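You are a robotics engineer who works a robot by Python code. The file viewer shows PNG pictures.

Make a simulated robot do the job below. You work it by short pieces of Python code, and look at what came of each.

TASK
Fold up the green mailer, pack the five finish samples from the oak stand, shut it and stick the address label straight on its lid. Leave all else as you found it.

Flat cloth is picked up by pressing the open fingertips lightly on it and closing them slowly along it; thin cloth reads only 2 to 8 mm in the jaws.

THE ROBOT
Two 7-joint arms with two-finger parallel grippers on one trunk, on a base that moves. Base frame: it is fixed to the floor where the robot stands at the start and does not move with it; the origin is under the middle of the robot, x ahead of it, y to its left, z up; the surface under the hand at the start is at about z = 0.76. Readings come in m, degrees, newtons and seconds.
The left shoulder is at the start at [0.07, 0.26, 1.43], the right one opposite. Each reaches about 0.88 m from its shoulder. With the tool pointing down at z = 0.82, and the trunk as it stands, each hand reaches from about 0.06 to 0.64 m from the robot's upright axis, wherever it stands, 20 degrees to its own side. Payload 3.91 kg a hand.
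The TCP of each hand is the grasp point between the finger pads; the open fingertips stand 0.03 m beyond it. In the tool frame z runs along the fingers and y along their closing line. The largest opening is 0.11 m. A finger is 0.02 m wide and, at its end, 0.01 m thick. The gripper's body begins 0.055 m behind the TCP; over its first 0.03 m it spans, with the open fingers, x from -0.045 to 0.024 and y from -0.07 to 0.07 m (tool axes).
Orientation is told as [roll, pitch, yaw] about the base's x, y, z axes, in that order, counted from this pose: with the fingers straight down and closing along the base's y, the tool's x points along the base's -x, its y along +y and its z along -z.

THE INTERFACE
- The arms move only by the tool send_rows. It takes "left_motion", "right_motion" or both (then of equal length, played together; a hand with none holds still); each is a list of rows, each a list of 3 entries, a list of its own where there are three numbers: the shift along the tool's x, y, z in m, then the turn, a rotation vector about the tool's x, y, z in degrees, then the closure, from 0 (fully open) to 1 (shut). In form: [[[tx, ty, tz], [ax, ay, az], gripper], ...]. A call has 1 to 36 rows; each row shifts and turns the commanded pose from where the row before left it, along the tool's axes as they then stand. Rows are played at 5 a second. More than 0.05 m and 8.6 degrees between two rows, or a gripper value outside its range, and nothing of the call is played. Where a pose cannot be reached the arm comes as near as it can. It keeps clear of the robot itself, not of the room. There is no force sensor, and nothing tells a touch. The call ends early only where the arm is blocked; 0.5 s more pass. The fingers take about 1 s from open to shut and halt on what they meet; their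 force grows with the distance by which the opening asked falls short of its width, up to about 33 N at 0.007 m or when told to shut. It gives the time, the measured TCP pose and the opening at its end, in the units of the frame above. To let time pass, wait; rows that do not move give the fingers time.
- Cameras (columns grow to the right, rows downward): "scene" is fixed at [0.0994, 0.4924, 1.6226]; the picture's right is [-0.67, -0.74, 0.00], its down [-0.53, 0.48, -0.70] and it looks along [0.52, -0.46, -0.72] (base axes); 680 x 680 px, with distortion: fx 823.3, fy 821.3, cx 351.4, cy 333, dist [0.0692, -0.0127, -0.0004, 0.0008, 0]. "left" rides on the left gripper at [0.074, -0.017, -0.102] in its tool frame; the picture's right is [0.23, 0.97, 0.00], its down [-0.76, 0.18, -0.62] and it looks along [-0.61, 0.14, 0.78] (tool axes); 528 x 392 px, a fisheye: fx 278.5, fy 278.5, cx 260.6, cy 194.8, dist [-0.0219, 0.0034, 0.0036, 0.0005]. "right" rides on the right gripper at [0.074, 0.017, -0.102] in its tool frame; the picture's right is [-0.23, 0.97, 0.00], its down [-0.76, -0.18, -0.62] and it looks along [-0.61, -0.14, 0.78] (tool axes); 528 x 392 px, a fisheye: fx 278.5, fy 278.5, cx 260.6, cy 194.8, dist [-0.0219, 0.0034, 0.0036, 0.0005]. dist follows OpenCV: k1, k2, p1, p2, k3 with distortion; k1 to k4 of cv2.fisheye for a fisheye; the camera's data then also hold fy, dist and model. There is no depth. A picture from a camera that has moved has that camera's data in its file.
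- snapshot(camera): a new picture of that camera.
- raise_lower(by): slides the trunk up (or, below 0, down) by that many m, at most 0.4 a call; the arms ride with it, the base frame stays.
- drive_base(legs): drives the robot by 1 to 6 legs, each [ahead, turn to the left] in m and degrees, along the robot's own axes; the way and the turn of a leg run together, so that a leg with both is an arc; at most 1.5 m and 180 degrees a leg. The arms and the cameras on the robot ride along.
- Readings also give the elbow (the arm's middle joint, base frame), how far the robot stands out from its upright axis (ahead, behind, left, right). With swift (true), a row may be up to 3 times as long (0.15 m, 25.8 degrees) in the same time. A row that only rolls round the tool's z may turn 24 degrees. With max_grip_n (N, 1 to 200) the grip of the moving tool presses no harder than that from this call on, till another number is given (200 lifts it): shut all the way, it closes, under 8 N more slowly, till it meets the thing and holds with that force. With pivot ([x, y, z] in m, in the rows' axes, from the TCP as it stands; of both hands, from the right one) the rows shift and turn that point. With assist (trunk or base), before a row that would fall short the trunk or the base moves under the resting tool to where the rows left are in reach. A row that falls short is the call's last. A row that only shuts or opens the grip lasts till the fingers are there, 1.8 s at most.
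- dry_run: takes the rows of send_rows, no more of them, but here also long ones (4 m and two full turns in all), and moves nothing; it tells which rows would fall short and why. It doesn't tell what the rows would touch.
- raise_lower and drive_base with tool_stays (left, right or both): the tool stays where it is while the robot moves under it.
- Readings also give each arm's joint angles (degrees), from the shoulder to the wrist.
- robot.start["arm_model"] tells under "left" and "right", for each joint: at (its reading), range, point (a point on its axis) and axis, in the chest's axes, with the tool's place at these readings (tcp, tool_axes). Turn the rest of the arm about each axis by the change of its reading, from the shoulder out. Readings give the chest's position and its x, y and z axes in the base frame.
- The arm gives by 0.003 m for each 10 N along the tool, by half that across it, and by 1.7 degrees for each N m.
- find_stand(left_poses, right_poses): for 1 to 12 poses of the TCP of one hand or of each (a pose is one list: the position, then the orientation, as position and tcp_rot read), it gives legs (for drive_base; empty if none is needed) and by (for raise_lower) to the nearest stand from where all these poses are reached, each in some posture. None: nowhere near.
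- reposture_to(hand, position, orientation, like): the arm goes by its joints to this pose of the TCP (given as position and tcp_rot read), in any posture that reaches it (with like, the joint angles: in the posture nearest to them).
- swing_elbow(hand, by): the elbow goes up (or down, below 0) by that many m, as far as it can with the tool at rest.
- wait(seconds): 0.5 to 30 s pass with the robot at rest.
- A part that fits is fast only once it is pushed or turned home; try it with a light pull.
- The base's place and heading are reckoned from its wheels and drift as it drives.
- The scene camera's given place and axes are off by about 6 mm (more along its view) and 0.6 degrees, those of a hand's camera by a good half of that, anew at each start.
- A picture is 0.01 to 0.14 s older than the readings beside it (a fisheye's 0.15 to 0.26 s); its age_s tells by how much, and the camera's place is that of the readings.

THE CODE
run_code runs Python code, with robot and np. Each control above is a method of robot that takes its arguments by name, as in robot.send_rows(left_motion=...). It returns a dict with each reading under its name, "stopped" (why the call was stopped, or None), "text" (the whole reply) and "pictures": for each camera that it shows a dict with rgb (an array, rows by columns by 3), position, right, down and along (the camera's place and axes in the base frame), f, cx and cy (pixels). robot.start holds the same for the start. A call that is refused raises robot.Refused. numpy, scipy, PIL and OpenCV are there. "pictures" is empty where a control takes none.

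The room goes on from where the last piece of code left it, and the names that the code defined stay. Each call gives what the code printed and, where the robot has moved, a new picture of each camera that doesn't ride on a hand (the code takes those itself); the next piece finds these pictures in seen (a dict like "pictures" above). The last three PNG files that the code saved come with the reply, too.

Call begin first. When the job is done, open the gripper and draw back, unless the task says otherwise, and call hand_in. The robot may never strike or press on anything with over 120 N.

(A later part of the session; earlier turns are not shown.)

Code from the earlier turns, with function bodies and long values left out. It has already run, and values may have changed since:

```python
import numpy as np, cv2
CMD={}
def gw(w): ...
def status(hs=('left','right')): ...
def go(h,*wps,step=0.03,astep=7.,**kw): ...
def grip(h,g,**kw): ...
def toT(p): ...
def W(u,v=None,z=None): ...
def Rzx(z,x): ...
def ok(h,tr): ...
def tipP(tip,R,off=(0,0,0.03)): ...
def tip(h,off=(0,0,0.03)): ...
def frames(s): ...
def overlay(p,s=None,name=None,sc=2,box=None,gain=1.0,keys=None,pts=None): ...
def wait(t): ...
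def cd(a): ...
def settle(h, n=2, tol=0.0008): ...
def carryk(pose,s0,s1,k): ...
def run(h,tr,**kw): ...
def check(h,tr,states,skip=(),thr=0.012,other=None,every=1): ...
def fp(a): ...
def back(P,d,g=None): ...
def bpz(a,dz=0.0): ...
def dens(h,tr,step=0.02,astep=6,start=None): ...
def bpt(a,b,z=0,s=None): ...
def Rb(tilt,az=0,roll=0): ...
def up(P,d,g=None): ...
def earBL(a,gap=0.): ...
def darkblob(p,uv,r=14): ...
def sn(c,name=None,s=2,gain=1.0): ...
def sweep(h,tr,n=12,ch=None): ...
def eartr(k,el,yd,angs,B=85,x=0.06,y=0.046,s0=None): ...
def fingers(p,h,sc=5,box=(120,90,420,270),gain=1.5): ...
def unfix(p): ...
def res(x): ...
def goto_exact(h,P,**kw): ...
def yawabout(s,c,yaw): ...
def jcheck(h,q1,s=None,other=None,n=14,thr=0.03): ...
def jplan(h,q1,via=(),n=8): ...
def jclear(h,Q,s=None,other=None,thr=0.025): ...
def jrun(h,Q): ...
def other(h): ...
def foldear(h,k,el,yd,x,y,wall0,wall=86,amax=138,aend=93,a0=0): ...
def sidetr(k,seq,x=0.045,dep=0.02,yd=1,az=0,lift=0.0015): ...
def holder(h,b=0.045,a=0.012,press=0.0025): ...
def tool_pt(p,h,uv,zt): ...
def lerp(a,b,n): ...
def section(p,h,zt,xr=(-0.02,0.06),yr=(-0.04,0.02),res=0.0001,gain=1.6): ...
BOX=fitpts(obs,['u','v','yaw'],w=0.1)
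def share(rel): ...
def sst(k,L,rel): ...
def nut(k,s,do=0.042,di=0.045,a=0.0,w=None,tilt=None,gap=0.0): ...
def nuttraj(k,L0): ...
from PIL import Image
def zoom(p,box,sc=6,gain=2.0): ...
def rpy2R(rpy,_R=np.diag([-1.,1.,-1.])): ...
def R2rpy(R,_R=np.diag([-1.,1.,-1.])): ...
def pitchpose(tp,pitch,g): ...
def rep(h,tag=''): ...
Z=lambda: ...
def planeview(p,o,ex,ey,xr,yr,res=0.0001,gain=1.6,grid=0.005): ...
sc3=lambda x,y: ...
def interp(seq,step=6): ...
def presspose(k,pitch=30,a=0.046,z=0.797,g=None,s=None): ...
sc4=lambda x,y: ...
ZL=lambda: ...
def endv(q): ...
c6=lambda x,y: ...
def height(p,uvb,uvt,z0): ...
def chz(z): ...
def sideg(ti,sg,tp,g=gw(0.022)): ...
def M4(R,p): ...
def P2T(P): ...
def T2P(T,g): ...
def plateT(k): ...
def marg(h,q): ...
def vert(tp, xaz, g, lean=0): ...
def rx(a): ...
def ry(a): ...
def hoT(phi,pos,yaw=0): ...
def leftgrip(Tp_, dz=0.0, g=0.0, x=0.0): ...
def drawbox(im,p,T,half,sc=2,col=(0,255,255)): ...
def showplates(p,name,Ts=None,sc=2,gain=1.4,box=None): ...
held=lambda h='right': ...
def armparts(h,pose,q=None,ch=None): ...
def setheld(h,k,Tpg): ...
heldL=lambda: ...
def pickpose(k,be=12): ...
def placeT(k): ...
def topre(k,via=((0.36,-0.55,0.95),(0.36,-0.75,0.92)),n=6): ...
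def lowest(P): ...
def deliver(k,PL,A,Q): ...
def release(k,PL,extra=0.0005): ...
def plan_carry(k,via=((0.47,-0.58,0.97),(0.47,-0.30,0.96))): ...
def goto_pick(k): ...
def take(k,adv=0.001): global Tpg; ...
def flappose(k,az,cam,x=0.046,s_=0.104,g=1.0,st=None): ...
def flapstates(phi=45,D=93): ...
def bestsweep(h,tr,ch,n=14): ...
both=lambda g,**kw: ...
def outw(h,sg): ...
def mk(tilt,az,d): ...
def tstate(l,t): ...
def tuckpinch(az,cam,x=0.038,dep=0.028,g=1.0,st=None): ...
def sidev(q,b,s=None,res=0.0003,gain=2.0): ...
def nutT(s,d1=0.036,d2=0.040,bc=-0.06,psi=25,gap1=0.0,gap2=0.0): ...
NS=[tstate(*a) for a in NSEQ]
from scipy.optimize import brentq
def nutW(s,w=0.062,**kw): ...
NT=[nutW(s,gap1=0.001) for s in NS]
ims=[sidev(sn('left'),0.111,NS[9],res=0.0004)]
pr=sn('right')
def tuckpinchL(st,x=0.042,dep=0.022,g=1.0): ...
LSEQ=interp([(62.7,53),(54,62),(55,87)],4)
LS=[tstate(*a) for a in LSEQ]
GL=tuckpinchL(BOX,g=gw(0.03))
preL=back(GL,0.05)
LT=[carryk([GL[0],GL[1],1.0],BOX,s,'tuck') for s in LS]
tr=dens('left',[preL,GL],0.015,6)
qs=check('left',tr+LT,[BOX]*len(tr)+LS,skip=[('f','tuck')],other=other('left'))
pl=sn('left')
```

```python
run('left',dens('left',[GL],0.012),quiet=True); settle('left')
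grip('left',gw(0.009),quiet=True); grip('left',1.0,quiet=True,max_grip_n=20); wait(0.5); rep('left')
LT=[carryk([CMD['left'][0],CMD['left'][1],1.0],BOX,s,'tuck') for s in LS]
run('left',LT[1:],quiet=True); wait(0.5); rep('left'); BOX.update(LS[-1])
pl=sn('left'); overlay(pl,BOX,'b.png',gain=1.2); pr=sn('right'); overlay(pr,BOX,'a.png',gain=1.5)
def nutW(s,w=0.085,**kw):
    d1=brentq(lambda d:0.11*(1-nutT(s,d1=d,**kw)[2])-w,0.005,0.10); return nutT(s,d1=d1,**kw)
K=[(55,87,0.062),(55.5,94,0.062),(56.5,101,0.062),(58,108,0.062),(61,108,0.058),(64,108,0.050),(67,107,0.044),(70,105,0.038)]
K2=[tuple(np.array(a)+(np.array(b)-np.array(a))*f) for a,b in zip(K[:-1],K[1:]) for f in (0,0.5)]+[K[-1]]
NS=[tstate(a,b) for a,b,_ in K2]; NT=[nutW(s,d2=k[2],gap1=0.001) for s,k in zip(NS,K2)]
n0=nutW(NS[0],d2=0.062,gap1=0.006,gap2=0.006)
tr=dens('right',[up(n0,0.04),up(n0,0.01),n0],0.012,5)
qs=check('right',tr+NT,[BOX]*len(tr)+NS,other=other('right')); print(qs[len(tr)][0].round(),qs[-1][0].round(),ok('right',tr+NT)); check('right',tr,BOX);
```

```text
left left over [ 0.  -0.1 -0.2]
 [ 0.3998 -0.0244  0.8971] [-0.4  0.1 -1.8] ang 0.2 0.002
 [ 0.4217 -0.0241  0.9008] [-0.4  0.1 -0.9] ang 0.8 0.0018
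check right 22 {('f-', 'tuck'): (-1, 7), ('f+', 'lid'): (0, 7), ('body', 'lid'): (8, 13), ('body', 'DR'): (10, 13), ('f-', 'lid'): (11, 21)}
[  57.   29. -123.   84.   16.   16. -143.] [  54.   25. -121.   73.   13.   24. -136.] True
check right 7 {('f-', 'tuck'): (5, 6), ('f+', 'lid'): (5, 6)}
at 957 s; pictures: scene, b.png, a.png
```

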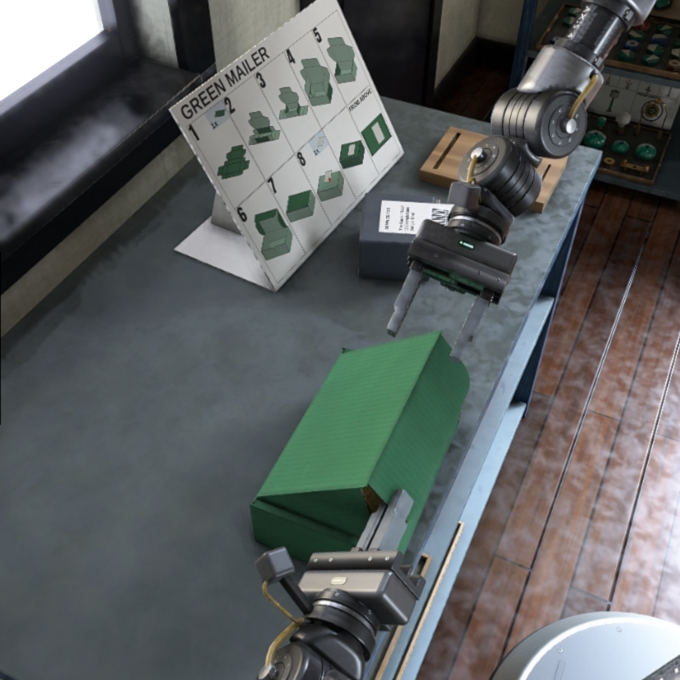

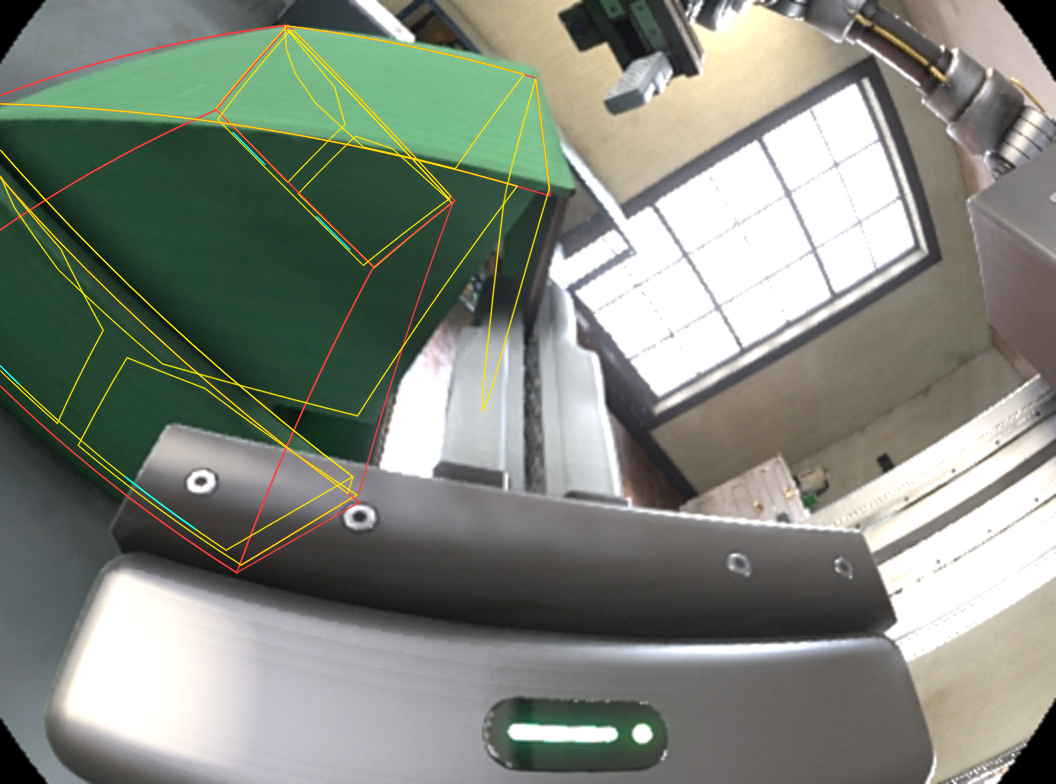

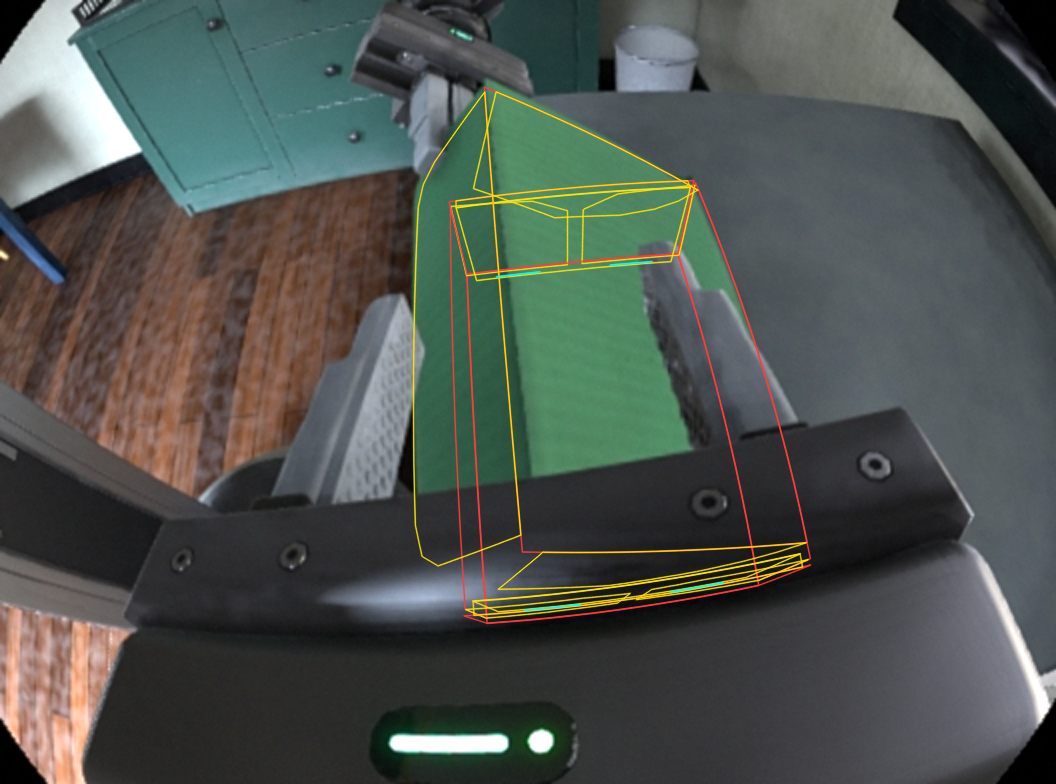

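```python
import inspect
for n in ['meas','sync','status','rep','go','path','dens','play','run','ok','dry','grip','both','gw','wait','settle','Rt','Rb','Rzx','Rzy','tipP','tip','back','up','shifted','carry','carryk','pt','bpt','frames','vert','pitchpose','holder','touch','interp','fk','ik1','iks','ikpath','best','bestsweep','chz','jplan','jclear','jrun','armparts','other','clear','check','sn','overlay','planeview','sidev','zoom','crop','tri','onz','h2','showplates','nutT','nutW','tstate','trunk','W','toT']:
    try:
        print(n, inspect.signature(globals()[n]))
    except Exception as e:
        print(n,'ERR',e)
print(BOX)
status()
print(len(tr), len(NT), NS)
```

```text
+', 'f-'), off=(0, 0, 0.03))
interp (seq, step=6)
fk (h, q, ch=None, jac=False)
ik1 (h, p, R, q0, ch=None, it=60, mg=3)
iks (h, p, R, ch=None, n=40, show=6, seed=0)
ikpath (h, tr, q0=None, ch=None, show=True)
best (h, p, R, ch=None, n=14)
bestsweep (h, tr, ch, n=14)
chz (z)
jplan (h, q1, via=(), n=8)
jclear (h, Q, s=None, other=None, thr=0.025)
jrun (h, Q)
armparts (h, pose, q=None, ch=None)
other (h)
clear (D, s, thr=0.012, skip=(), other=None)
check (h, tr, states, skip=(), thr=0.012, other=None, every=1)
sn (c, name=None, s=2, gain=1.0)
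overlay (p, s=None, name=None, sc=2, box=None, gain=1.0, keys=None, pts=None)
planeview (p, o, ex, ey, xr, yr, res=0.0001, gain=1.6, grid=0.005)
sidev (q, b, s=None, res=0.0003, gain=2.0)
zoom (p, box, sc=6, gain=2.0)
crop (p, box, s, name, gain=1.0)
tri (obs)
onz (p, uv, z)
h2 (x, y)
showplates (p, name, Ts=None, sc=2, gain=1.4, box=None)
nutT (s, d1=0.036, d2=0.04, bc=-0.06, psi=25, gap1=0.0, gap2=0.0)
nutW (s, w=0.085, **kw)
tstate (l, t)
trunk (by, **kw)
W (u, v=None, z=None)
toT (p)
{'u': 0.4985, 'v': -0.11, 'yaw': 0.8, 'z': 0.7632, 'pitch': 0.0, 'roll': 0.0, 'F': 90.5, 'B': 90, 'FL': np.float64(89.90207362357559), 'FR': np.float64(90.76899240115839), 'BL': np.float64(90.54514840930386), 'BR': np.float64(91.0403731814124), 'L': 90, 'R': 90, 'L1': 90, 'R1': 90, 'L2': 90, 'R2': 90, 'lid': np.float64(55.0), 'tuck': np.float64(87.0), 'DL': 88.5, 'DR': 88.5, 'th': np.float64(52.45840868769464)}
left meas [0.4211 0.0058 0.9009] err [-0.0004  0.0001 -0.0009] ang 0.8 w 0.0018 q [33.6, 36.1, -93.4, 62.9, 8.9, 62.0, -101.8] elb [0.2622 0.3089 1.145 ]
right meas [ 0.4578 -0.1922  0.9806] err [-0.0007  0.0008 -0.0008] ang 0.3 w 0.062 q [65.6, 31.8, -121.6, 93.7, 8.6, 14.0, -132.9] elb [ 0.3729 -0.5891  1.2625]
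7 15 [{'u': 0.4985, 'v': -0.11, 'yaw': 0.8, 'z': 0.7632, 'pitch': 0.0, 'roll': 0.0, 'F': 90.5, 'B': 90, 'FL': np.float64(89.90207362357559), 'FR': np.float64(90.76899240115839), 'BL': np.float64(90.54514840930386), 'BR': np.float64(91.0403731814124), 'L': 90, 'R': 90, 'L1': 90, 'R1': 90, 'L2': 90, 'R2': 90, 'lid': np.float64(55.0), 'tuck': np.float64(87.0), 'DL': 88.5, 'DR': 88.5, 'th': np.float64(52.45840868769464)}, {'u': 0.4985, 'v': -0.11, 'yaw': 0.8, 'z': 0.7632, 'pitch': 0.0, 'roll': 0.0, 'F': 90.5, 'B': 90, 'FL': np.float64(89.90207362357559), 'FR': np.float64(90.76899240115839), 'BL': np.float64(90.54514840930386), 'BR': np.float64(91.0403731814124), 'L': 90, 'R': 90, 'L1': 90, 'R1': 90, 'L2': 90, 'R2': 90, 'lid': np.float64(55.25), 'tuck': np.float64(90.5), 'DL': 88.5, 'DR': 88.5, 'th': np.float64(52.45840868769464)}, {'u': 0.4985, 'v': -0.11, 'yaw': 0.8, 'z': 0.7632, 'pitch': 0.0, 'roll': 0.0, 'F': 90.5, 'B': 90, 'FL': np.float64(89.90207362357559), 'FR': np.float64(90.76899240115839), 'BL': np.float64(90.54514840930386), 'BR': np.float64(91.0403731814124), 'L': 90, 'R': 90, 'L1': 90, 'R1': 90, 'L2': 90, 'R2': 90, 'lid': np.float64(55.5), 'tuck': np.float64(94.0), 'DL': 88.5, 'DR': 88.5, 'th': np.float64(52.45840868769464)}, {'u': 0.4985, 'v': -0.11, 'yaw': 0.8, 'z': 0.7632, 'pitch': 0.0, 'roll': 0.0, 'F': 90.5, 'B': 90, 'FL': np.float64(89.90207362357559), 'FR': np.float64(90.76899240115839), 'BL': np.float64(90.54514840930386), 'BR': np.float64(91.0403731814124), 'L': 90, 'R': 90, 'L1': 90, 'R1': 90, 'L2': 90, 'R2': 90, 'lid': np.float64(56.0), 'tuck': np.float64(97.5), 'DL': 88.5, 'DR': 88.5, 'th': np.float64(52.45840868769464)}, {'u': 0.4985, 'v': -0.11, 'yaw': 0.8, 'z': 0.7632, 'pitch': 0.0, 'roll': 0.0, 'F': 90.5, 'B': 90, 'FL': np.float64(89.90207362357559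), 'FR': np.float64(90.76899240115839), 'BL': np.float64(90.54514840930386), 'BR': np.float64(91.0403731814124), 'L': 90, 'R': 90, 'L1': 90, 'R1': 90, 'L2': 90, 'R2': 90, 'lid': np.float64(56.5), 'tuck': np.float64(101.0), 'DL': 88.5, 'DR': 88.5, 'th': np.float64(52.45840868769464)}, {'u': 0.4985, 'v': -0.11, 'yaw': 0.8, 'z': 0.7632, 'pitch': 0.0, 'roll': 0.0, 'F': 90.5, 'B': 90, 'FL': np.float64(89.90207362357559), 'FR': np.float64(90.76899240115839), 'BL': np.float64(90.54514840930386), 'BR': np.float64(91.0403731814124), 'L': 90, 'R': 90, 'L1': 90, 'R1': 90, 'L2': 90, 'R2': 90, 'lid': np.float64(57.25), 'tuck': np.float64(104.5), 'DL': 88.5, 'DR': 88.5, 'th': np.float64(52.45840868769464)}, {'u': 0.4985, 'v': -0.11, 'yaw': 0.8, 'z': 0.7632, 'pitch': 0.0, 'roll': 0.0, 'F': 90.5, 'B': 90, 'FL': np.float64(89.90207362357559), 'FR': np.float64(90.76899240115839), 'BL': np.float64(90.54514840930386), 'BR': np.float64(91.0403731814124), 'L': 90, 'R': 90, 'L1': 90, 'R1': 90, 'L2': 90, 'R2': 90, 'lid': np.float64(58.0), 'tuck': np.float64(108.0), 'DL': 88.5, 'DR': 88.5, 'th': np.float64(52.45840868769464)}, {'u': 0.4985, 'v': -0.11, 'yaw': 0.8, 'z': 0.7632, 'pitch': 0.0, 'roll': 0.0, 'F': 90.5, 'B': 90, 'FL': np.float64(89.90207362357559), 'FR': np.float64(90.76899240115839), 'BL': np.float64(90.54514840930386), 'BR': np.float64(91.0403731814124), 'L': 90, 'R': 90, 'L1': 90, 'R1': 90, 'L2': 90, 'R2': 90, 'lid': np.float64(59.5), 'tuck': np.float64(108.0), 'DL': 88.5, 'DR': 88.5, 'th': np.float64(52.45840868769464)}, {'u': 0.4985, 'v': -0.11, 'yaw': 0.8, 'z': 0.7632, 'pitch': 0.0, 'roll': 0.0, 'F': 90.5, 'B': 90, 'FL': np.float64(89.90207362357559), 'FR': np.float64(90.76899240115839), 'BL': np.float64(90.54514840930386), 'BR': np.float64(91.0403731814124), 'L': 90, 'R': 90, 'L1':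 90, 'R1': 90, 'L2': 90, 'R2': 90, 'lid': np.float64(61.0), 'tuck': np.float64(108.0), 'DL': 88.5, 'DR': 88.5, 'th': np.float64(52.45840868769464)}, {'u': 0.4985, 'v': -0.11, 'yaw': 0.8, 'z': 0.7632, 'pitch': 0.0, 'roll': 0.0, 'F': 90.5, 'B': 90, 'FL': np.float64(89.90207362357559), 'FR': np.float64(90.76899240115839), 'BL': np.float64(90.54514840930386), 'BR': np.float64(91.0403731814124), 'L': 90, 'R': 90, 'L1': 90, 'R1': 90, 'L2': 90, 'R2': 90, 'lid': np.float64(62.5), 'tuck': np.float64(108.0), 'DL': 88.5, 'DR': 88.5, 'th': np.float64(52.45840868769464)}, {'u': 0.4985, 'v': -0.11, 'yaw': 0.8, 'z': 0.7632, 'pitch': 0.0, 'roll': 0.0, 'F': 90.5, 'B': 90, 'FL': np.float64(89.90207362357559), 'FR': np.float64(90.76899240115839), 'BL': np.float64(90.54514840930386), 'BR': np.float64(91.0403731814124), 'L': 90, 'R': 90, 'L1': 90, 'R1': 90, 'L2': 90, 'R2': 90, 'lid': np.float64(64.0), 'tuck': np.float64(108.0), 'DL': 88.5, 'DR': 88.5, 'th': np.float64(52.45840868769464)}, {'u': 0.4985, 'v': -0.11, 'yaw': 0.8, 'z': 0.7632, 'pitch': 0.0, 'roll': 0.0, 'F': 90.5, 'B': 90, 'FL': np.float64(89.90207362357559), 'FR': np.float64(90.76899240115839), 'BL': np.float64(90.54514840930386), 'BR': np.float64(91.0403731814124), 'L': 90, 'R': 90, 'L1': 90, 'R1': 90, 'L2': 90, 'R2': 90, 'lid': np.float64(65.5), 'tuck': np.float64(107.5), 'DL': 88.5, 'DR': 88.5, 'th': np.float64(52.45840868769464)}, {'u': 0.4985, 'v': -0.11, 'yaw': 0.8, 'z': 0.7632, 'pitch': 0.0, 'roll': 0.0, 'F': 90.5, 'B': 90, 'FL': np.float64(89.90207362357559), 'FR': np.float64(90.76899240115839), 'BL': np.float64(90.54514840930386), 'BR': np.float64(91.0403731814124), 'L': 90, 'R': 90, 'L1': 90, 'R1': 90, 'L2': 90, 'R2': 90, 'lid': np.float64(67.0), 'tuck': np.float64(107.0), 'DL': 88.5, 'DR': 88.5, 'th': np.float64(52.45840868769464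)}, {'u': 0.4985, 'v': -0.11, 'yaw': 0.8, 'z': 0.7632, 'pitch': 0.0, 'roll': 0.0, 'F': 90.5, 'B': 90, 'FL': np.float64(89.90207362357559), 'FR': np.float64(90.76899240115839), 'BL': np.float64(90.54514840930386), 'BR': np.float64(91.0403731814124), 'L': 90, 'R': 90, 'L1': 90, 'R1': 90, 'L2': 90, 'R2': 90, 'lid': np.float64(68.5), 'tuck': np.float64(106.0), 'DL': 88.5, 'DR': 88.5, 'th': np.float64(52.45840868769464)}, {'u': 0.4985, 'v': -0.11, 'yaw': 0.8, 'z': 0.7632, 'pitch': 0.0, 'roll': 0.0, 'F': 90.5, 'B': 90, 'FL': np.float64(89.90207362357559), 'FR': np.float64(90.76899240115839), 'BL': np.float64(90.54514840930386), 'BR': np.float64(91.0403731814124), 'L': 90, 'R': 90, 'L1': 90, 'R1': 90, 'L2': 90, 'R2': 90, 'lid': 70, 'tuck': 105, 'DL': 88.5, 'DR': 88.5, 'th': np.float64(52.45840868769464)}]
at 957 s; pictures: none, as the robot has not moved
```

```python
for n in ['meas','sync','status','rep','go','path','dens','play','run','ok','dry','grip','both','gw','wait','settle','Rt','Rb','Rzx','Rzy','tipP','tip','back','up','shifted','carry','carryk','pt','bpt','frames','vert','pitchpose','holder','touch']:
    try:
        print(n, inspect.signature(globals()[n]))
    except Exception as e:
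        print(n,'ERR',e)
for p in tr: print(np.round(tip(p),4), round(p[2],3))
print()
for p,s in zip(NT,NS): print(np.round(tip(p),4), round(p[2],3), s['lid'], s['tuck'], np.round(toT(p[1][:,2]),2), np.round(toT(p[1][:,1]),2))
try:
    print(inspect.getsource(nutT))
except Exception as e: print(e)
```

```text
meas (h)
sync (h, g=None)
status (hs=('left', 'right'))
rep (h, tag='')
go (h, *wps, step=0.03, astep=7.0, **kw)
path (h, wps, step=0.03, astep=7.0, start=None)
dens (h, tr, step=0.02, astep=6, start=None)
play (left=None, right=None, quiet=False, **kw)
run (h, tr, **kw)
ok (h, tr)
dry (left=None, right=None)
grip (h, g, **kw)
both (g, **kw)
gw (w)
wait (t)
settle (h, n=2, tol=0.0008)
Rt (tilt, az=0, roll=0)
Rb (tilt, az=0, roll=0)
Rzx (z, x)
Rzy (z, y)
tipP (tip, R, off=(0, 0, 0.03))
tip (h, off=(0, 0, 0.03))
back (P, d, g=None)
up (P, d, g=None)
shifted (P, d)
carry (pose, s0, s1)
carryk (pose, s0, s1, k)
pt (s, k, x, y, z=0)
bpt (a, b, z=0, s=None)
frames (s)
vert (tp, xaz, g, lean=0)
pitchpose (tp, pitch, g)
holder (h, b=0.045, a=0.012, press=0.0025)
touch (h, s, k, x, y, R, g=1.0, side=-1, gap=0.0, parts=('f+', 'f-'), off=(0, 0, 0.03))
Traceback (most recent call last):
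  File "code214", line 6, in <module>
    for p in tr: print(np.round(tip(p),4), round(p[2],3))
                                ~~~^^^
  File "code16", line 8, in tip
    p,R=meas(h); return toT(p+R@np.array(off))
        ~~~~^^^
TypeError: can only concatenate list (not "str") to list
at 957 s; pictures: none, as the robot has not moved
```

```python
def tp_(P): return toT(P[0]+P[1]@np.array([0,0,0.03]))
def dT(v): return toT(np.array(v))-toT(np.zeros(3))
for p in tr: print(np.round(tp_(p),4), round(p[2],3))
print()
for p,s in zip(NT,NS): print(np.round(tp_(p),4), round(p[2],3), s['lid'], s['tuck'], np.round(dT(p[1][:,2]),2), np.round(dT(p[1][:,1]),2))
print(CMD['right'][0] if isinstance(CMD['right'],(list,tuple)) else CMD['right'])
```

```text
[ 0.4545 -0.1659  0.9627] 0.367
[ 0.4491 -0.166   0.9566] 0.297
[ 0.4437 -0.1661  0.9506] 0.227
[ 0.4437 -0.1661  0.9406] 0.227
[ 0.4437 -0.1661  0.9306] 0.227
[ 0.4437 -0.1661  0.9206] 0.227
[ 0.4437 -0.1661  0.9106] 0.227

[ 0.4503 -0.166   0.9035] 0.227 55.0 87.0 [ 0.1   0.91 -0.41] [0.97 0.01 0.26]
[ 0.4529 -0.1659  0.9007] 0.227 55.25 90.5 [ 0.1   0.91 -0.41] [0.96 0.01 0.27]
[ 0.4558 -0.1659  0.898 ] 0.227 55.5 94.0 [ 0.1   0.91 -0.41] [0.96 0.01 0.27]
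[ 0.4587 -0.1659  0.8948] 0.227 56.0 97.5 [ 0.1   0.91 -0.41] [0.96 0.01 0.28]
[ 0.4618 -0.1658  0.8918] 0.227 56.5 101.0 [ 0.1   0.91 -0.41] [0.96 0.01 0.28]
[ 0.4649 -0.1658  0.8883] 0.227 57.25 104.5 [ 0.1   0.91 -0.41] [0.96 0.01 0.28]
[ 0.4682 -0.1657  0.885 ] 0.227 58.0 108.0 [ 0.1   0.91 -0.41] [0.96 0.01 0.27]
[ 0.4682 -0.1657  0.8827] 0.227 59.5 108.0 [ 0.1   0.91 -0.41] [0.96 0.01 0.27]
[ 0.4681 -0.1657  0.8805] 0.227 61.0 108.0 [ 0.1   0.91 -0.41] [0.96 0.01 0.26]
[ 0.4689 -0.1657  0.8791] 0.227 62.5 108.0 [ 0.08  0.91 -0.41] [0.97 0.01 0.23]
[ 0.4695 -0.1657  0.8778] 0.227 64.0 108.0 [ 0.07  0.91 -0.41] [0.98 0.01 0.2 ]
[ 0.4692 -0.1657  0.8763] 0.227 65.5 107.5 [ 0.07  0.91 -0.42] [0.98 0.01 0.18]
[ 0.4689 -0.1657  0.8749] 0.227 67.0 107.0 [ 0.06  0.91 -0.42] [0.98 0.01 0.17]
[ 0.4682 -0.1657  0.8735] 0.227 68.5 106.0 [ 0.06  0.91 -0.42] [0.99 0.01 0.16]
[ 0.4675 -0.1657  0.8721] 0.227 70 105 [ 0.05  0.91 -0.42] [0.99 0.01 0.15]
[0.4975 0.0015 0.9814]
at 957 s; pictures: none, as the robot has not moved
```

```python
run('right',tr)
rep('right')
run('right',dens('right',[NT[0]],step=0.005))
status()
p=sn('right','r.png'); p=sn('left','l.png')
```

```text
right meas [ 0.4398 -0.1942  0.9217] err [ 0.0001 -0.0009 -0.0008] ang 0.3 w 0.085 q [57.2, 29.4, -124.3, 87.5, 18.7, 12.2, -147.9] elb [ 0.3516 -0.5723  1.2163]
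 [ 0.4437 -0.1669  0.9098] [ 0.1 -0.9 -0.8] ang 0.3 0.085
right meas [ 0.4472 -0.1925  0.9176] err [-0.0002  0.0007  0.0019] ang 0.3 w 0.0852 q [57.3, 28.5, -123.2, 84.3, 16.3, 15.8, -142.4] elb [ 0.3533 -0.5656  1.2141]
left meas [0.4207 0.0058 0.9008] err [-0.0008 -0.     -0.001 ] ang 0.5 w 0.0021 q [33.6, 36.0, -93.4, 62.6, 8.9, 62.2, -101.9] elb [0.2622 0.3089 1.145 ]
right meas [ 0.4472 -0.1925  0.9176] err [-0.0002  0.0007  0.0019] ang 0.3 w 0.0852 q [57.3, 28.5, -123.2, 84.3, 16.3, 15.8, -142.4] elb [ 0.3533 -0.5656  1.2141]
at 960 s; pictures: scene, r.png, l.png
```

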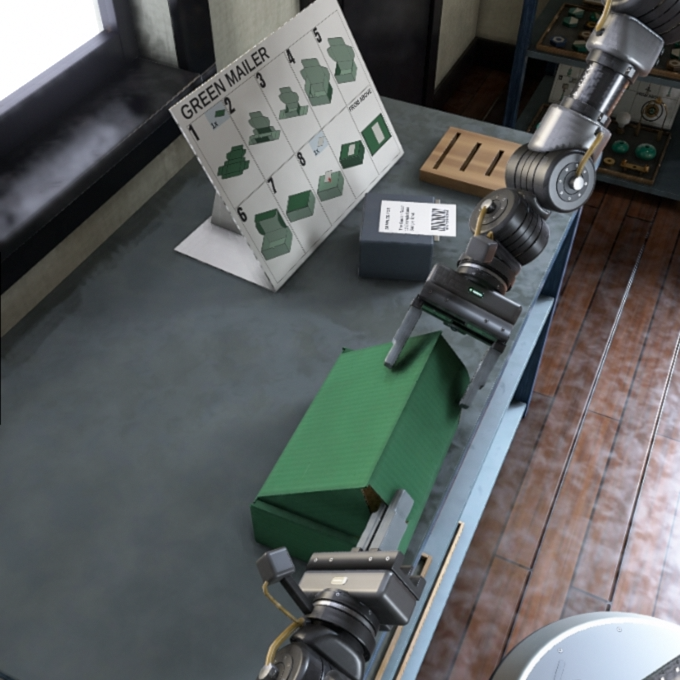

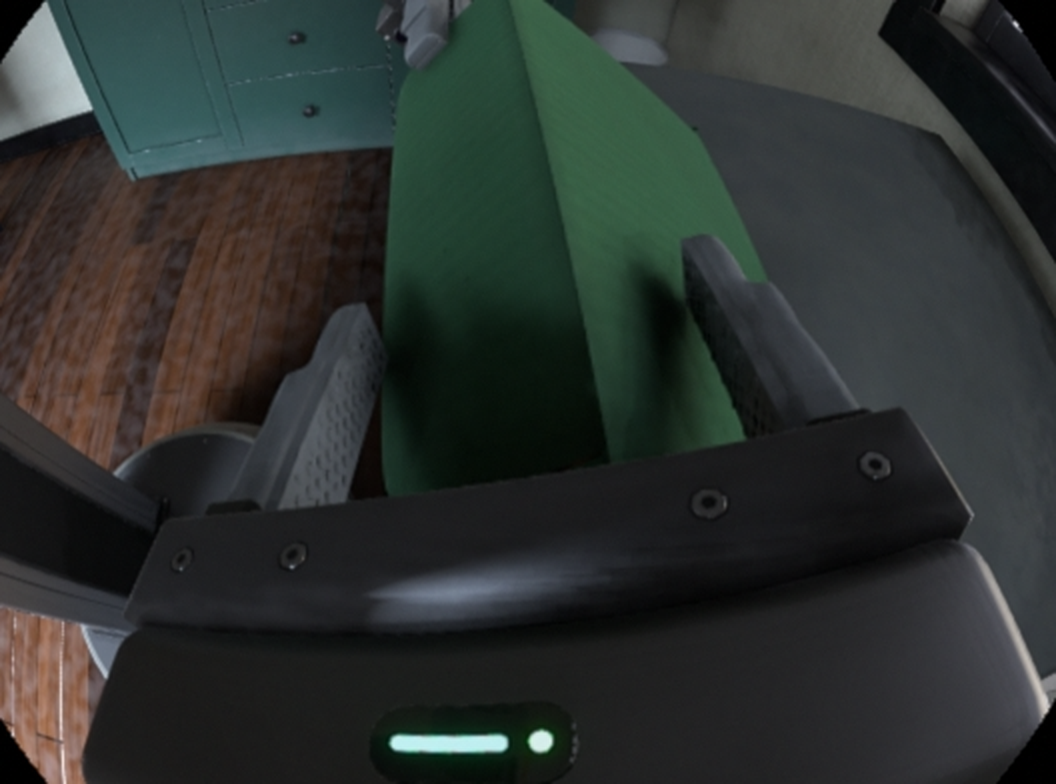

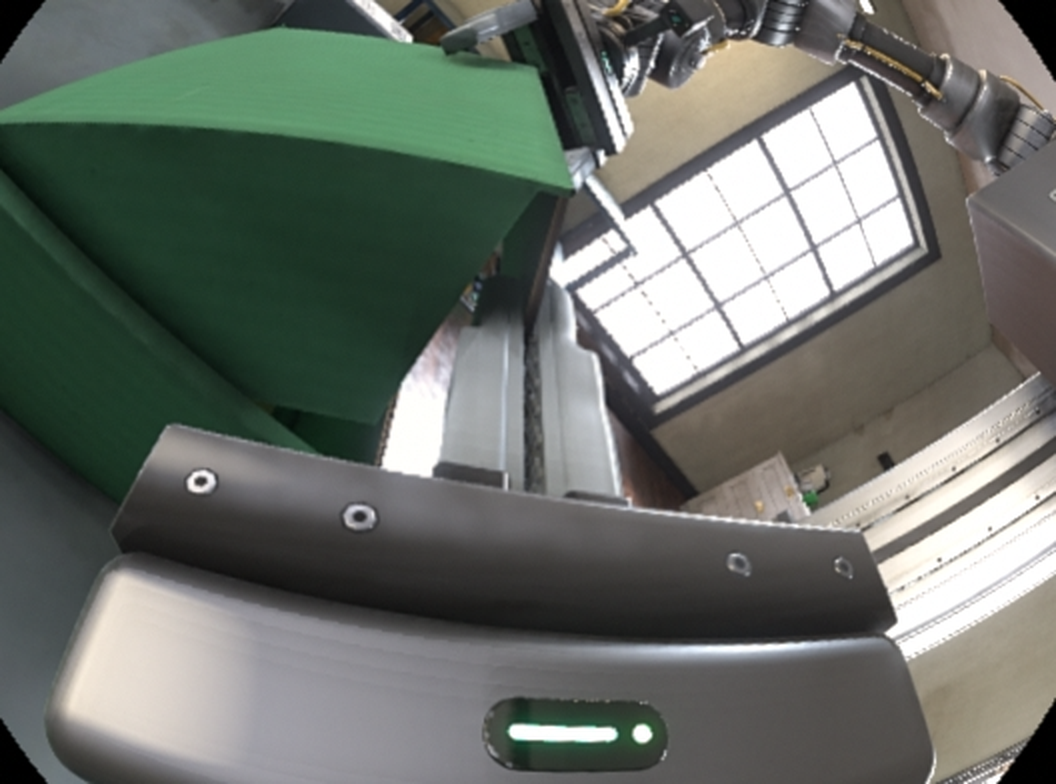

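```python
grip('left',gw(0.009),max_grip_n=20)
rep('left')
P=list(CMD['left']); 
print(P[2])
go('left',back(P,0.03),step=0.01)
p=sn('right','r.png')
go('left',back(P,0.08),step=0.02)
status()
p=sn('left','l.png')
```

```text
left meas [0.4221 0.0065 0.903 ] err [0.0006 0.0007 0.0012] ang 0.3 w 0.0083 q [34.1, 36.1, -93.9, 62.8, 8.8, 62.2, -102.3] elb [0.2618 0.3097 1.1479]
 [ 0.4225 -0.0235  0.9028] [0.6 0.7 1.2] ang 0.3 0.0083
0.9181818181818182
left meas [0.4214 0.0361 0.9033] err [0.0003 0.0003 0.0015] ang 0.4 w 0.0083 q [33.9, 38.0, -93.6, 61.0, 9.0, 65.9, -102.0] elb [0.2592 0.3199 1.1513]
left meas [0.4212 0.0875 0.9023] err [0.0008 0.0017 0.0005] ang 0.4 w 0.0083 q [33.2, 40.4, -92.4, 56.1, 9.4, 73.2, -101.4] elb [0.2508 0.3313 1.1567]
left meas [0.4212 0.0875 0.9023] err [0.0008 0.0017 0.0005] ang 0.4 w 0.0083 q [33.2, 40.4, -92.4, 56.1, 9.4, 73.2, -101.4] elb [0.2508 0.3313 1.1567]
right meas [ 0.4464 -0.1918  0.9172] err [-0.001   0.0015  0.0015] ang 0.2 w 0.0854 q [57.3, 28.4, -123.2, 84.2, 16.2, 15.8, -142.3] elb [ 0.3533 -0.5656  1.2141]
at 962 s; pictures: scene, r.png, l.png
```

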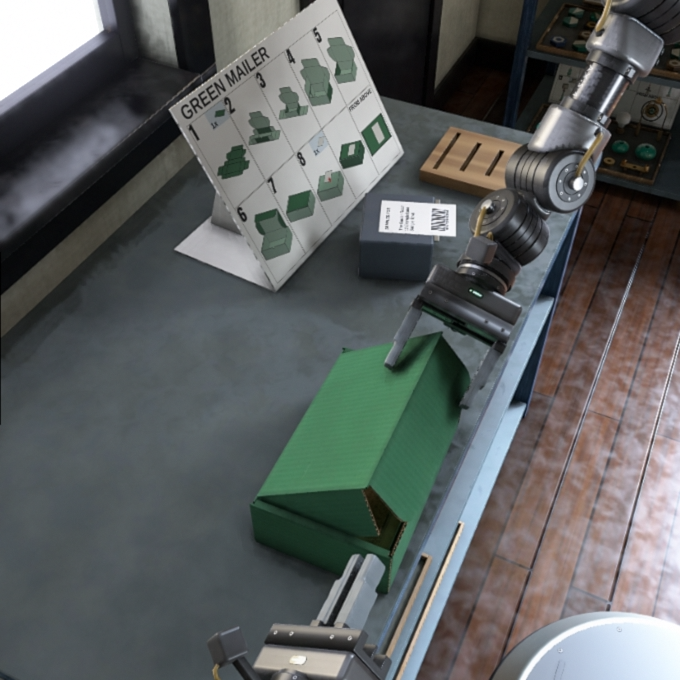

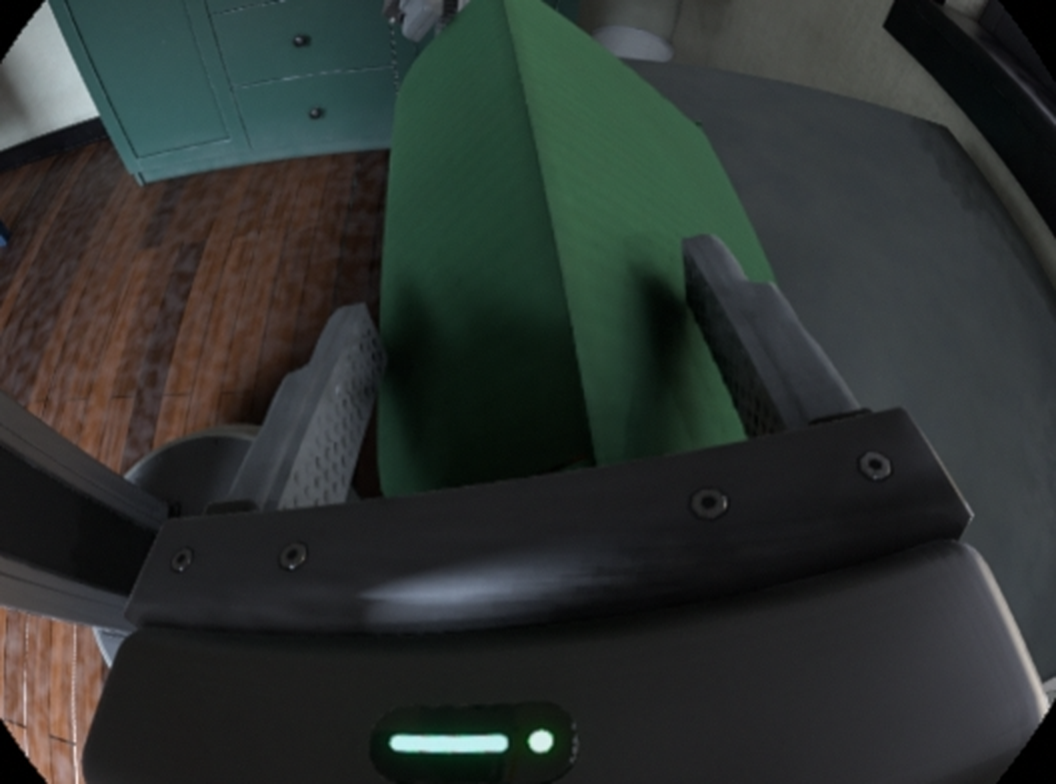

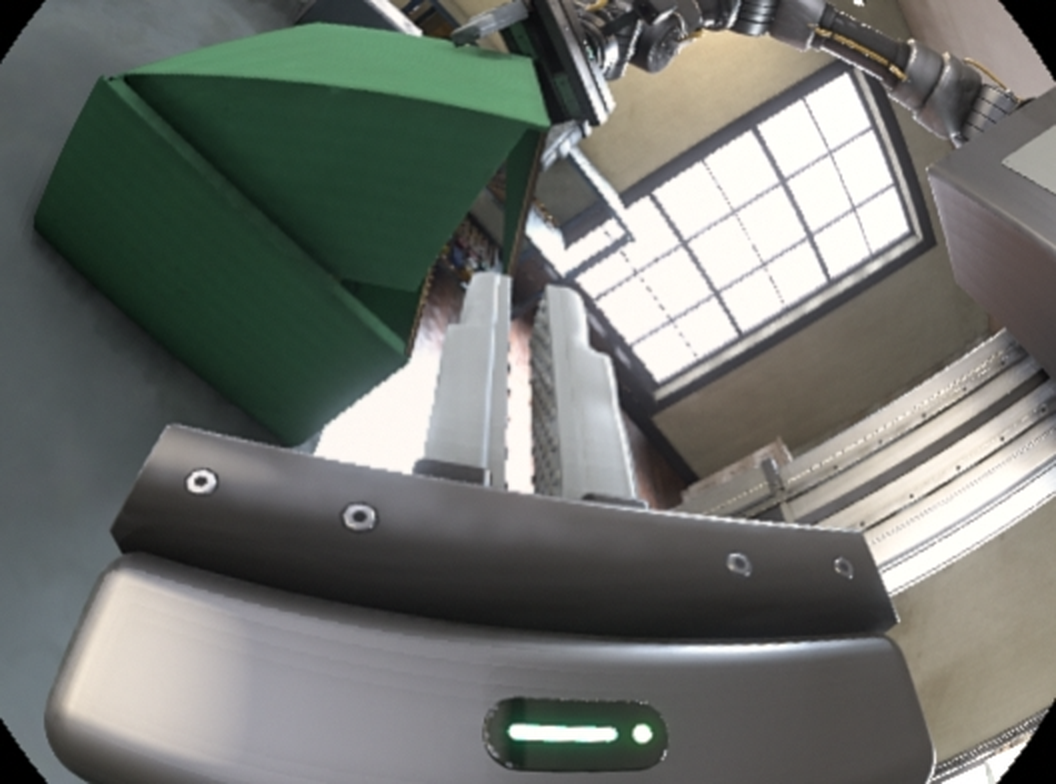

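```python
Rv=Rb(92,-80,0)
Pv=[tipP(W(0.44,0.13,0.87),Rv),Rv,0.0] if False else None
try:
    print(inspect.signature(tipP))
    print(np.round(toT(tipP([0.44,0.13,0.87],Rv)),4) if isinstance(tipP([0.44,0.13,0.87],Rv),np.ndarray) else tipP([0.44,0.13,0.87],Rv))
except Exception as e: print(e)
print(np.round(dT(Rv[:,0]),2),np.round(dT(Rv[:,1]),2),np.round(dT(Rv[:,2]),2))
Rc=CMD['left'][1]
print(np.round(dT(Rc[:,0]),2),np.round(dT(Rc[:,1]),2),np.round(dT(Rc[:,2]),2))
```

```text
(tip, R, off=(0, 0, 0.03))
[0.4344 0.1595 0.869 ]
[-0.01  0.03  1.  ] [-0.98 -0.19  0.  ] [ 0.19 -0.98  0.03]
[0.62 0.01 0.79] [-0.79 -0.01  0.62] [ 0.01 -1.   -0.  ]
at 962 s; pictures: none, as the robot has not moved
```

```python
Pv=[tipP([0.44,0.13,0.87],Rv),Rv,gw(0.1)]
t=dens('left',[back(CMD['left'],0.04),Pv])
print(ok('left',t))
run('left',t)
pl=sn('left','l.png')
r=sidev(pl,0.111,NS[0])
print(type(r))
```

```text
True
left meas [0.4343 0.1588 0.8684] err [-0.0001 -0.0006 -0.0006] ang 0.2 w 0.0999 q [24.3, 30.6, -76.2, 24.9, 21.2, 92.6, -128.1] elb [0.2307 0.2817 1.1105]
<class 'numpy.ndarray'>
at 965 s; pictures: scene, l.png
```

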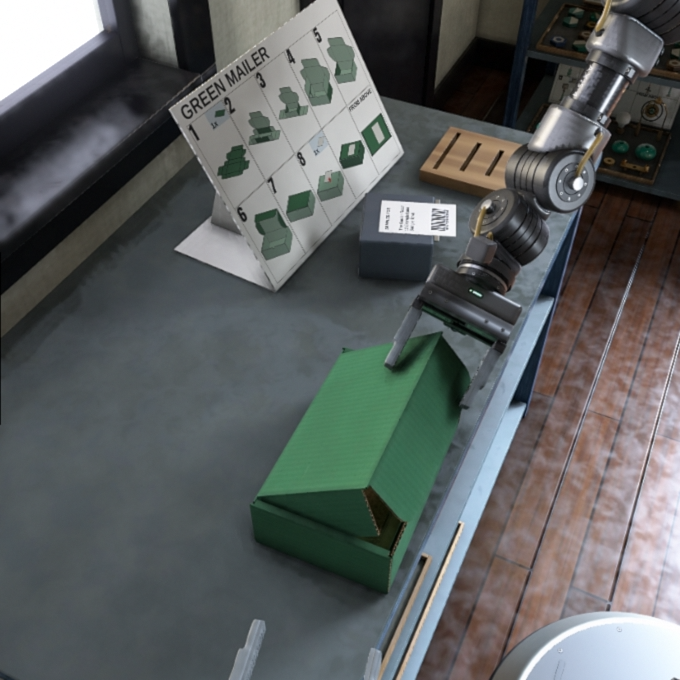

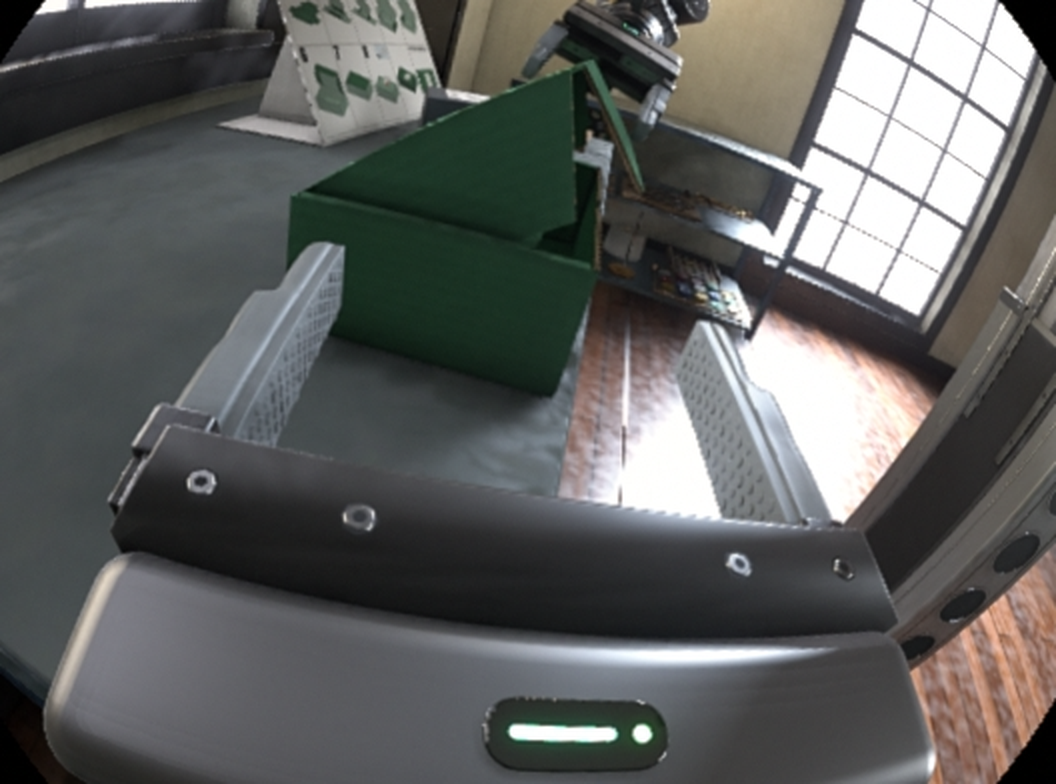

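```python
from PIL import Image
def savearr(a,name):
    Image.fromarray(np.clip(a,0,255).astype(np.uint8)).save(name)
a0=sidev(pl,0.111,NS[0])
run('right',NT[1:4])
pl=sn('left','l.png')
a1=sidev(pl,0.111,NS[3])
savearr(np.concatenate([a0,a1],1),'sv.png')
status(['right'])
```

```text
right meas [ 0.4551 -0.192   0.9081] err [-0.0005  0.0011  0.0011] ang 0.5 w 0.0855 q [56.4, 27.3, -122.8, 80.7, 16.5, 17.6, -142.3] elb [ 0.3529 -0.5578  1.209 ]
right meas [ 0.4551 -0.192   0.9081] err [-0.0005  0.0011  0.0011] ang 0.5 w 0.0855 q [56.4, 27.3, -122.8, 80.7, 16.5, 17.6, -142.3] elb [ 0.3529 -0.5578  1.209 ]
at 966 s; pictures: scene, l.png, sv.png
```

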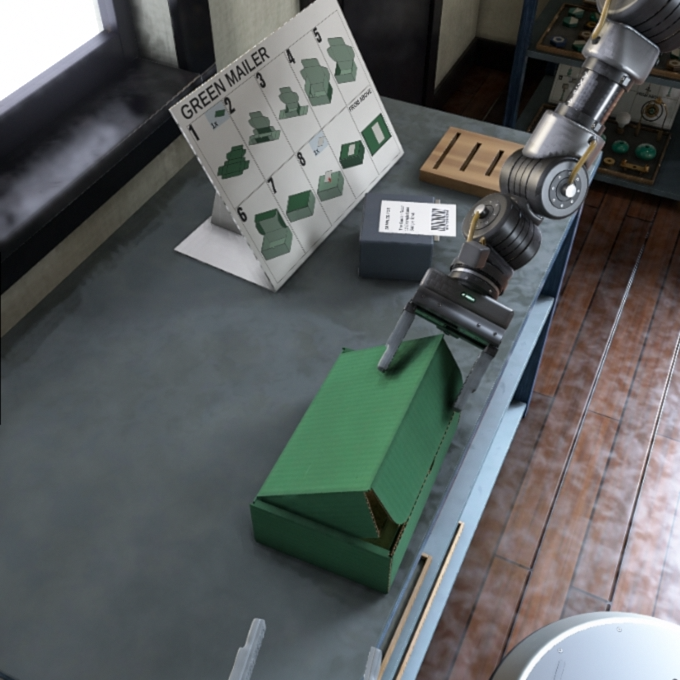

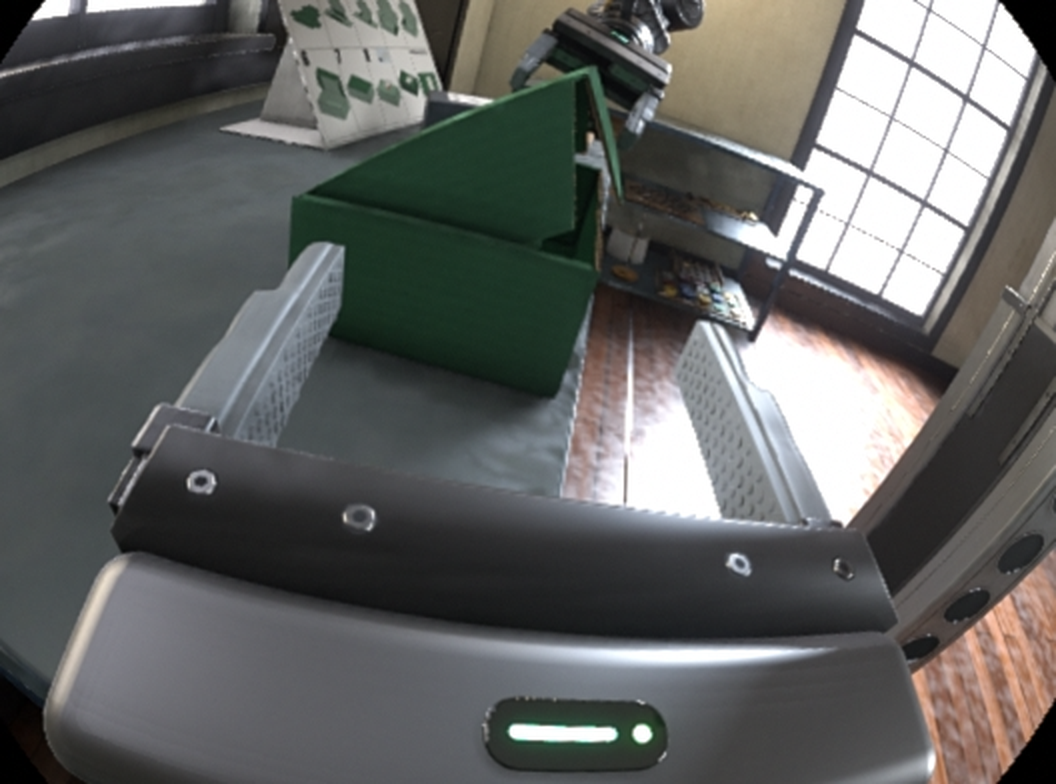

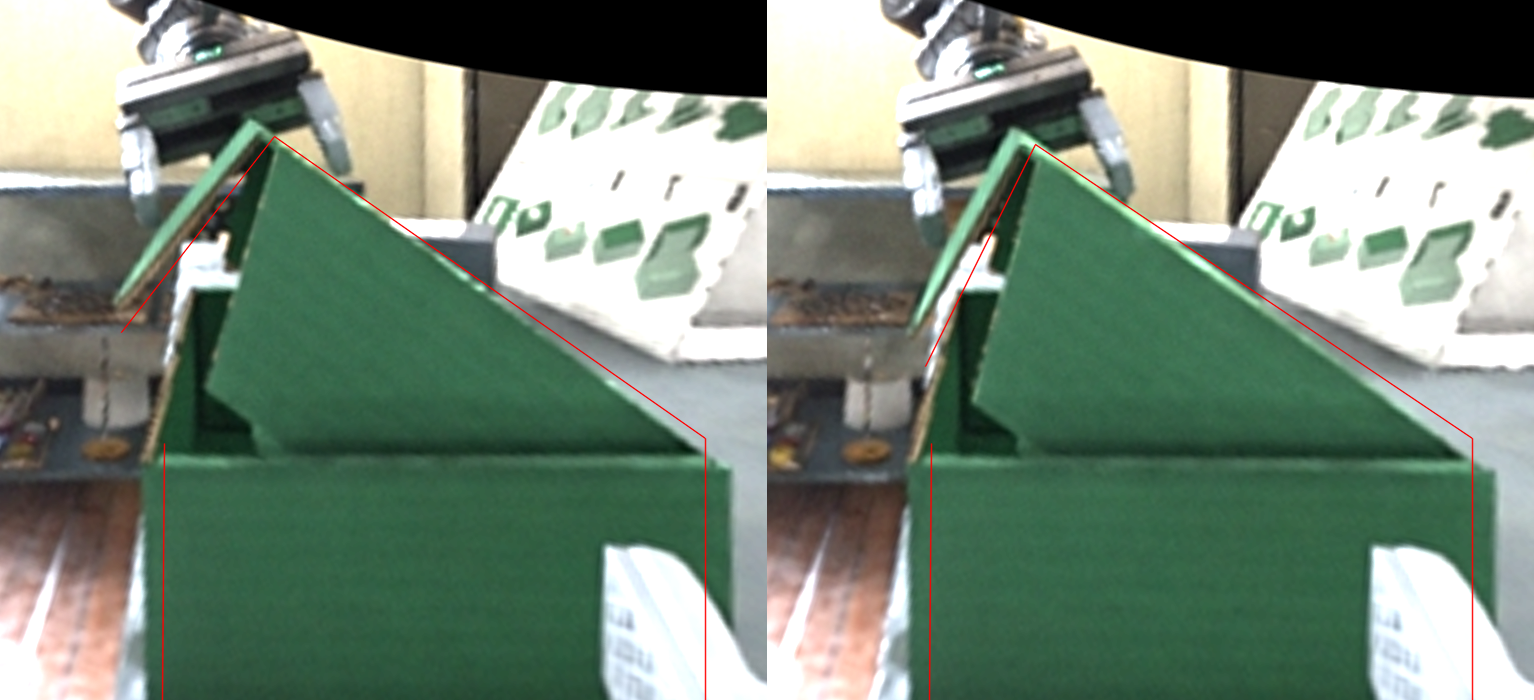

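```python
run('right',NT[4:7])
pl=sn('left','l.png')
a0=sidev(pl,0.111,NS[6])
run('right',NT[7:9])
pl=sn('left','l.png')
a1=sidev(pl,0.111,NS[8])
savearr(np.concatenate([a0,a1],1),'sv.png')
pr=sn('right','r.png')
status(['right'])
```

```text
right meas [ 0.4632 -0.1933  0.8969] err [-0.0019 -0.0004 -0.0002] ang 0.5 w 0.0854 q [55.2, 25.9, -122.3, 76.7, 16.9, 20.2, -142.0] elb [ 0.3533 -0.5521  1.202 ]
right meas [ 0.4631 -0.1912  0.8943] err [-0.0021  0.0018  0.0016] ang 0.8 w 0.0859 q [54.7, 25.7, -122.1, 75.8, 17.1, 20.5, -141.9] elb [ 0.3518 -0.5502  1.2012]
right meas [ 0.4631 -0.1912  0.8943] err [-0.0021  0.0018  0.0016] ang 0.8 w 0.0859 q [54.7, 25.7, -122.1, 75.8, 17.1, 20.5, -141.9] elb [ 0.3518 -0.5502  1.2012]
at 968 s; pictures: scene, l.png, sv.png, r.png
```

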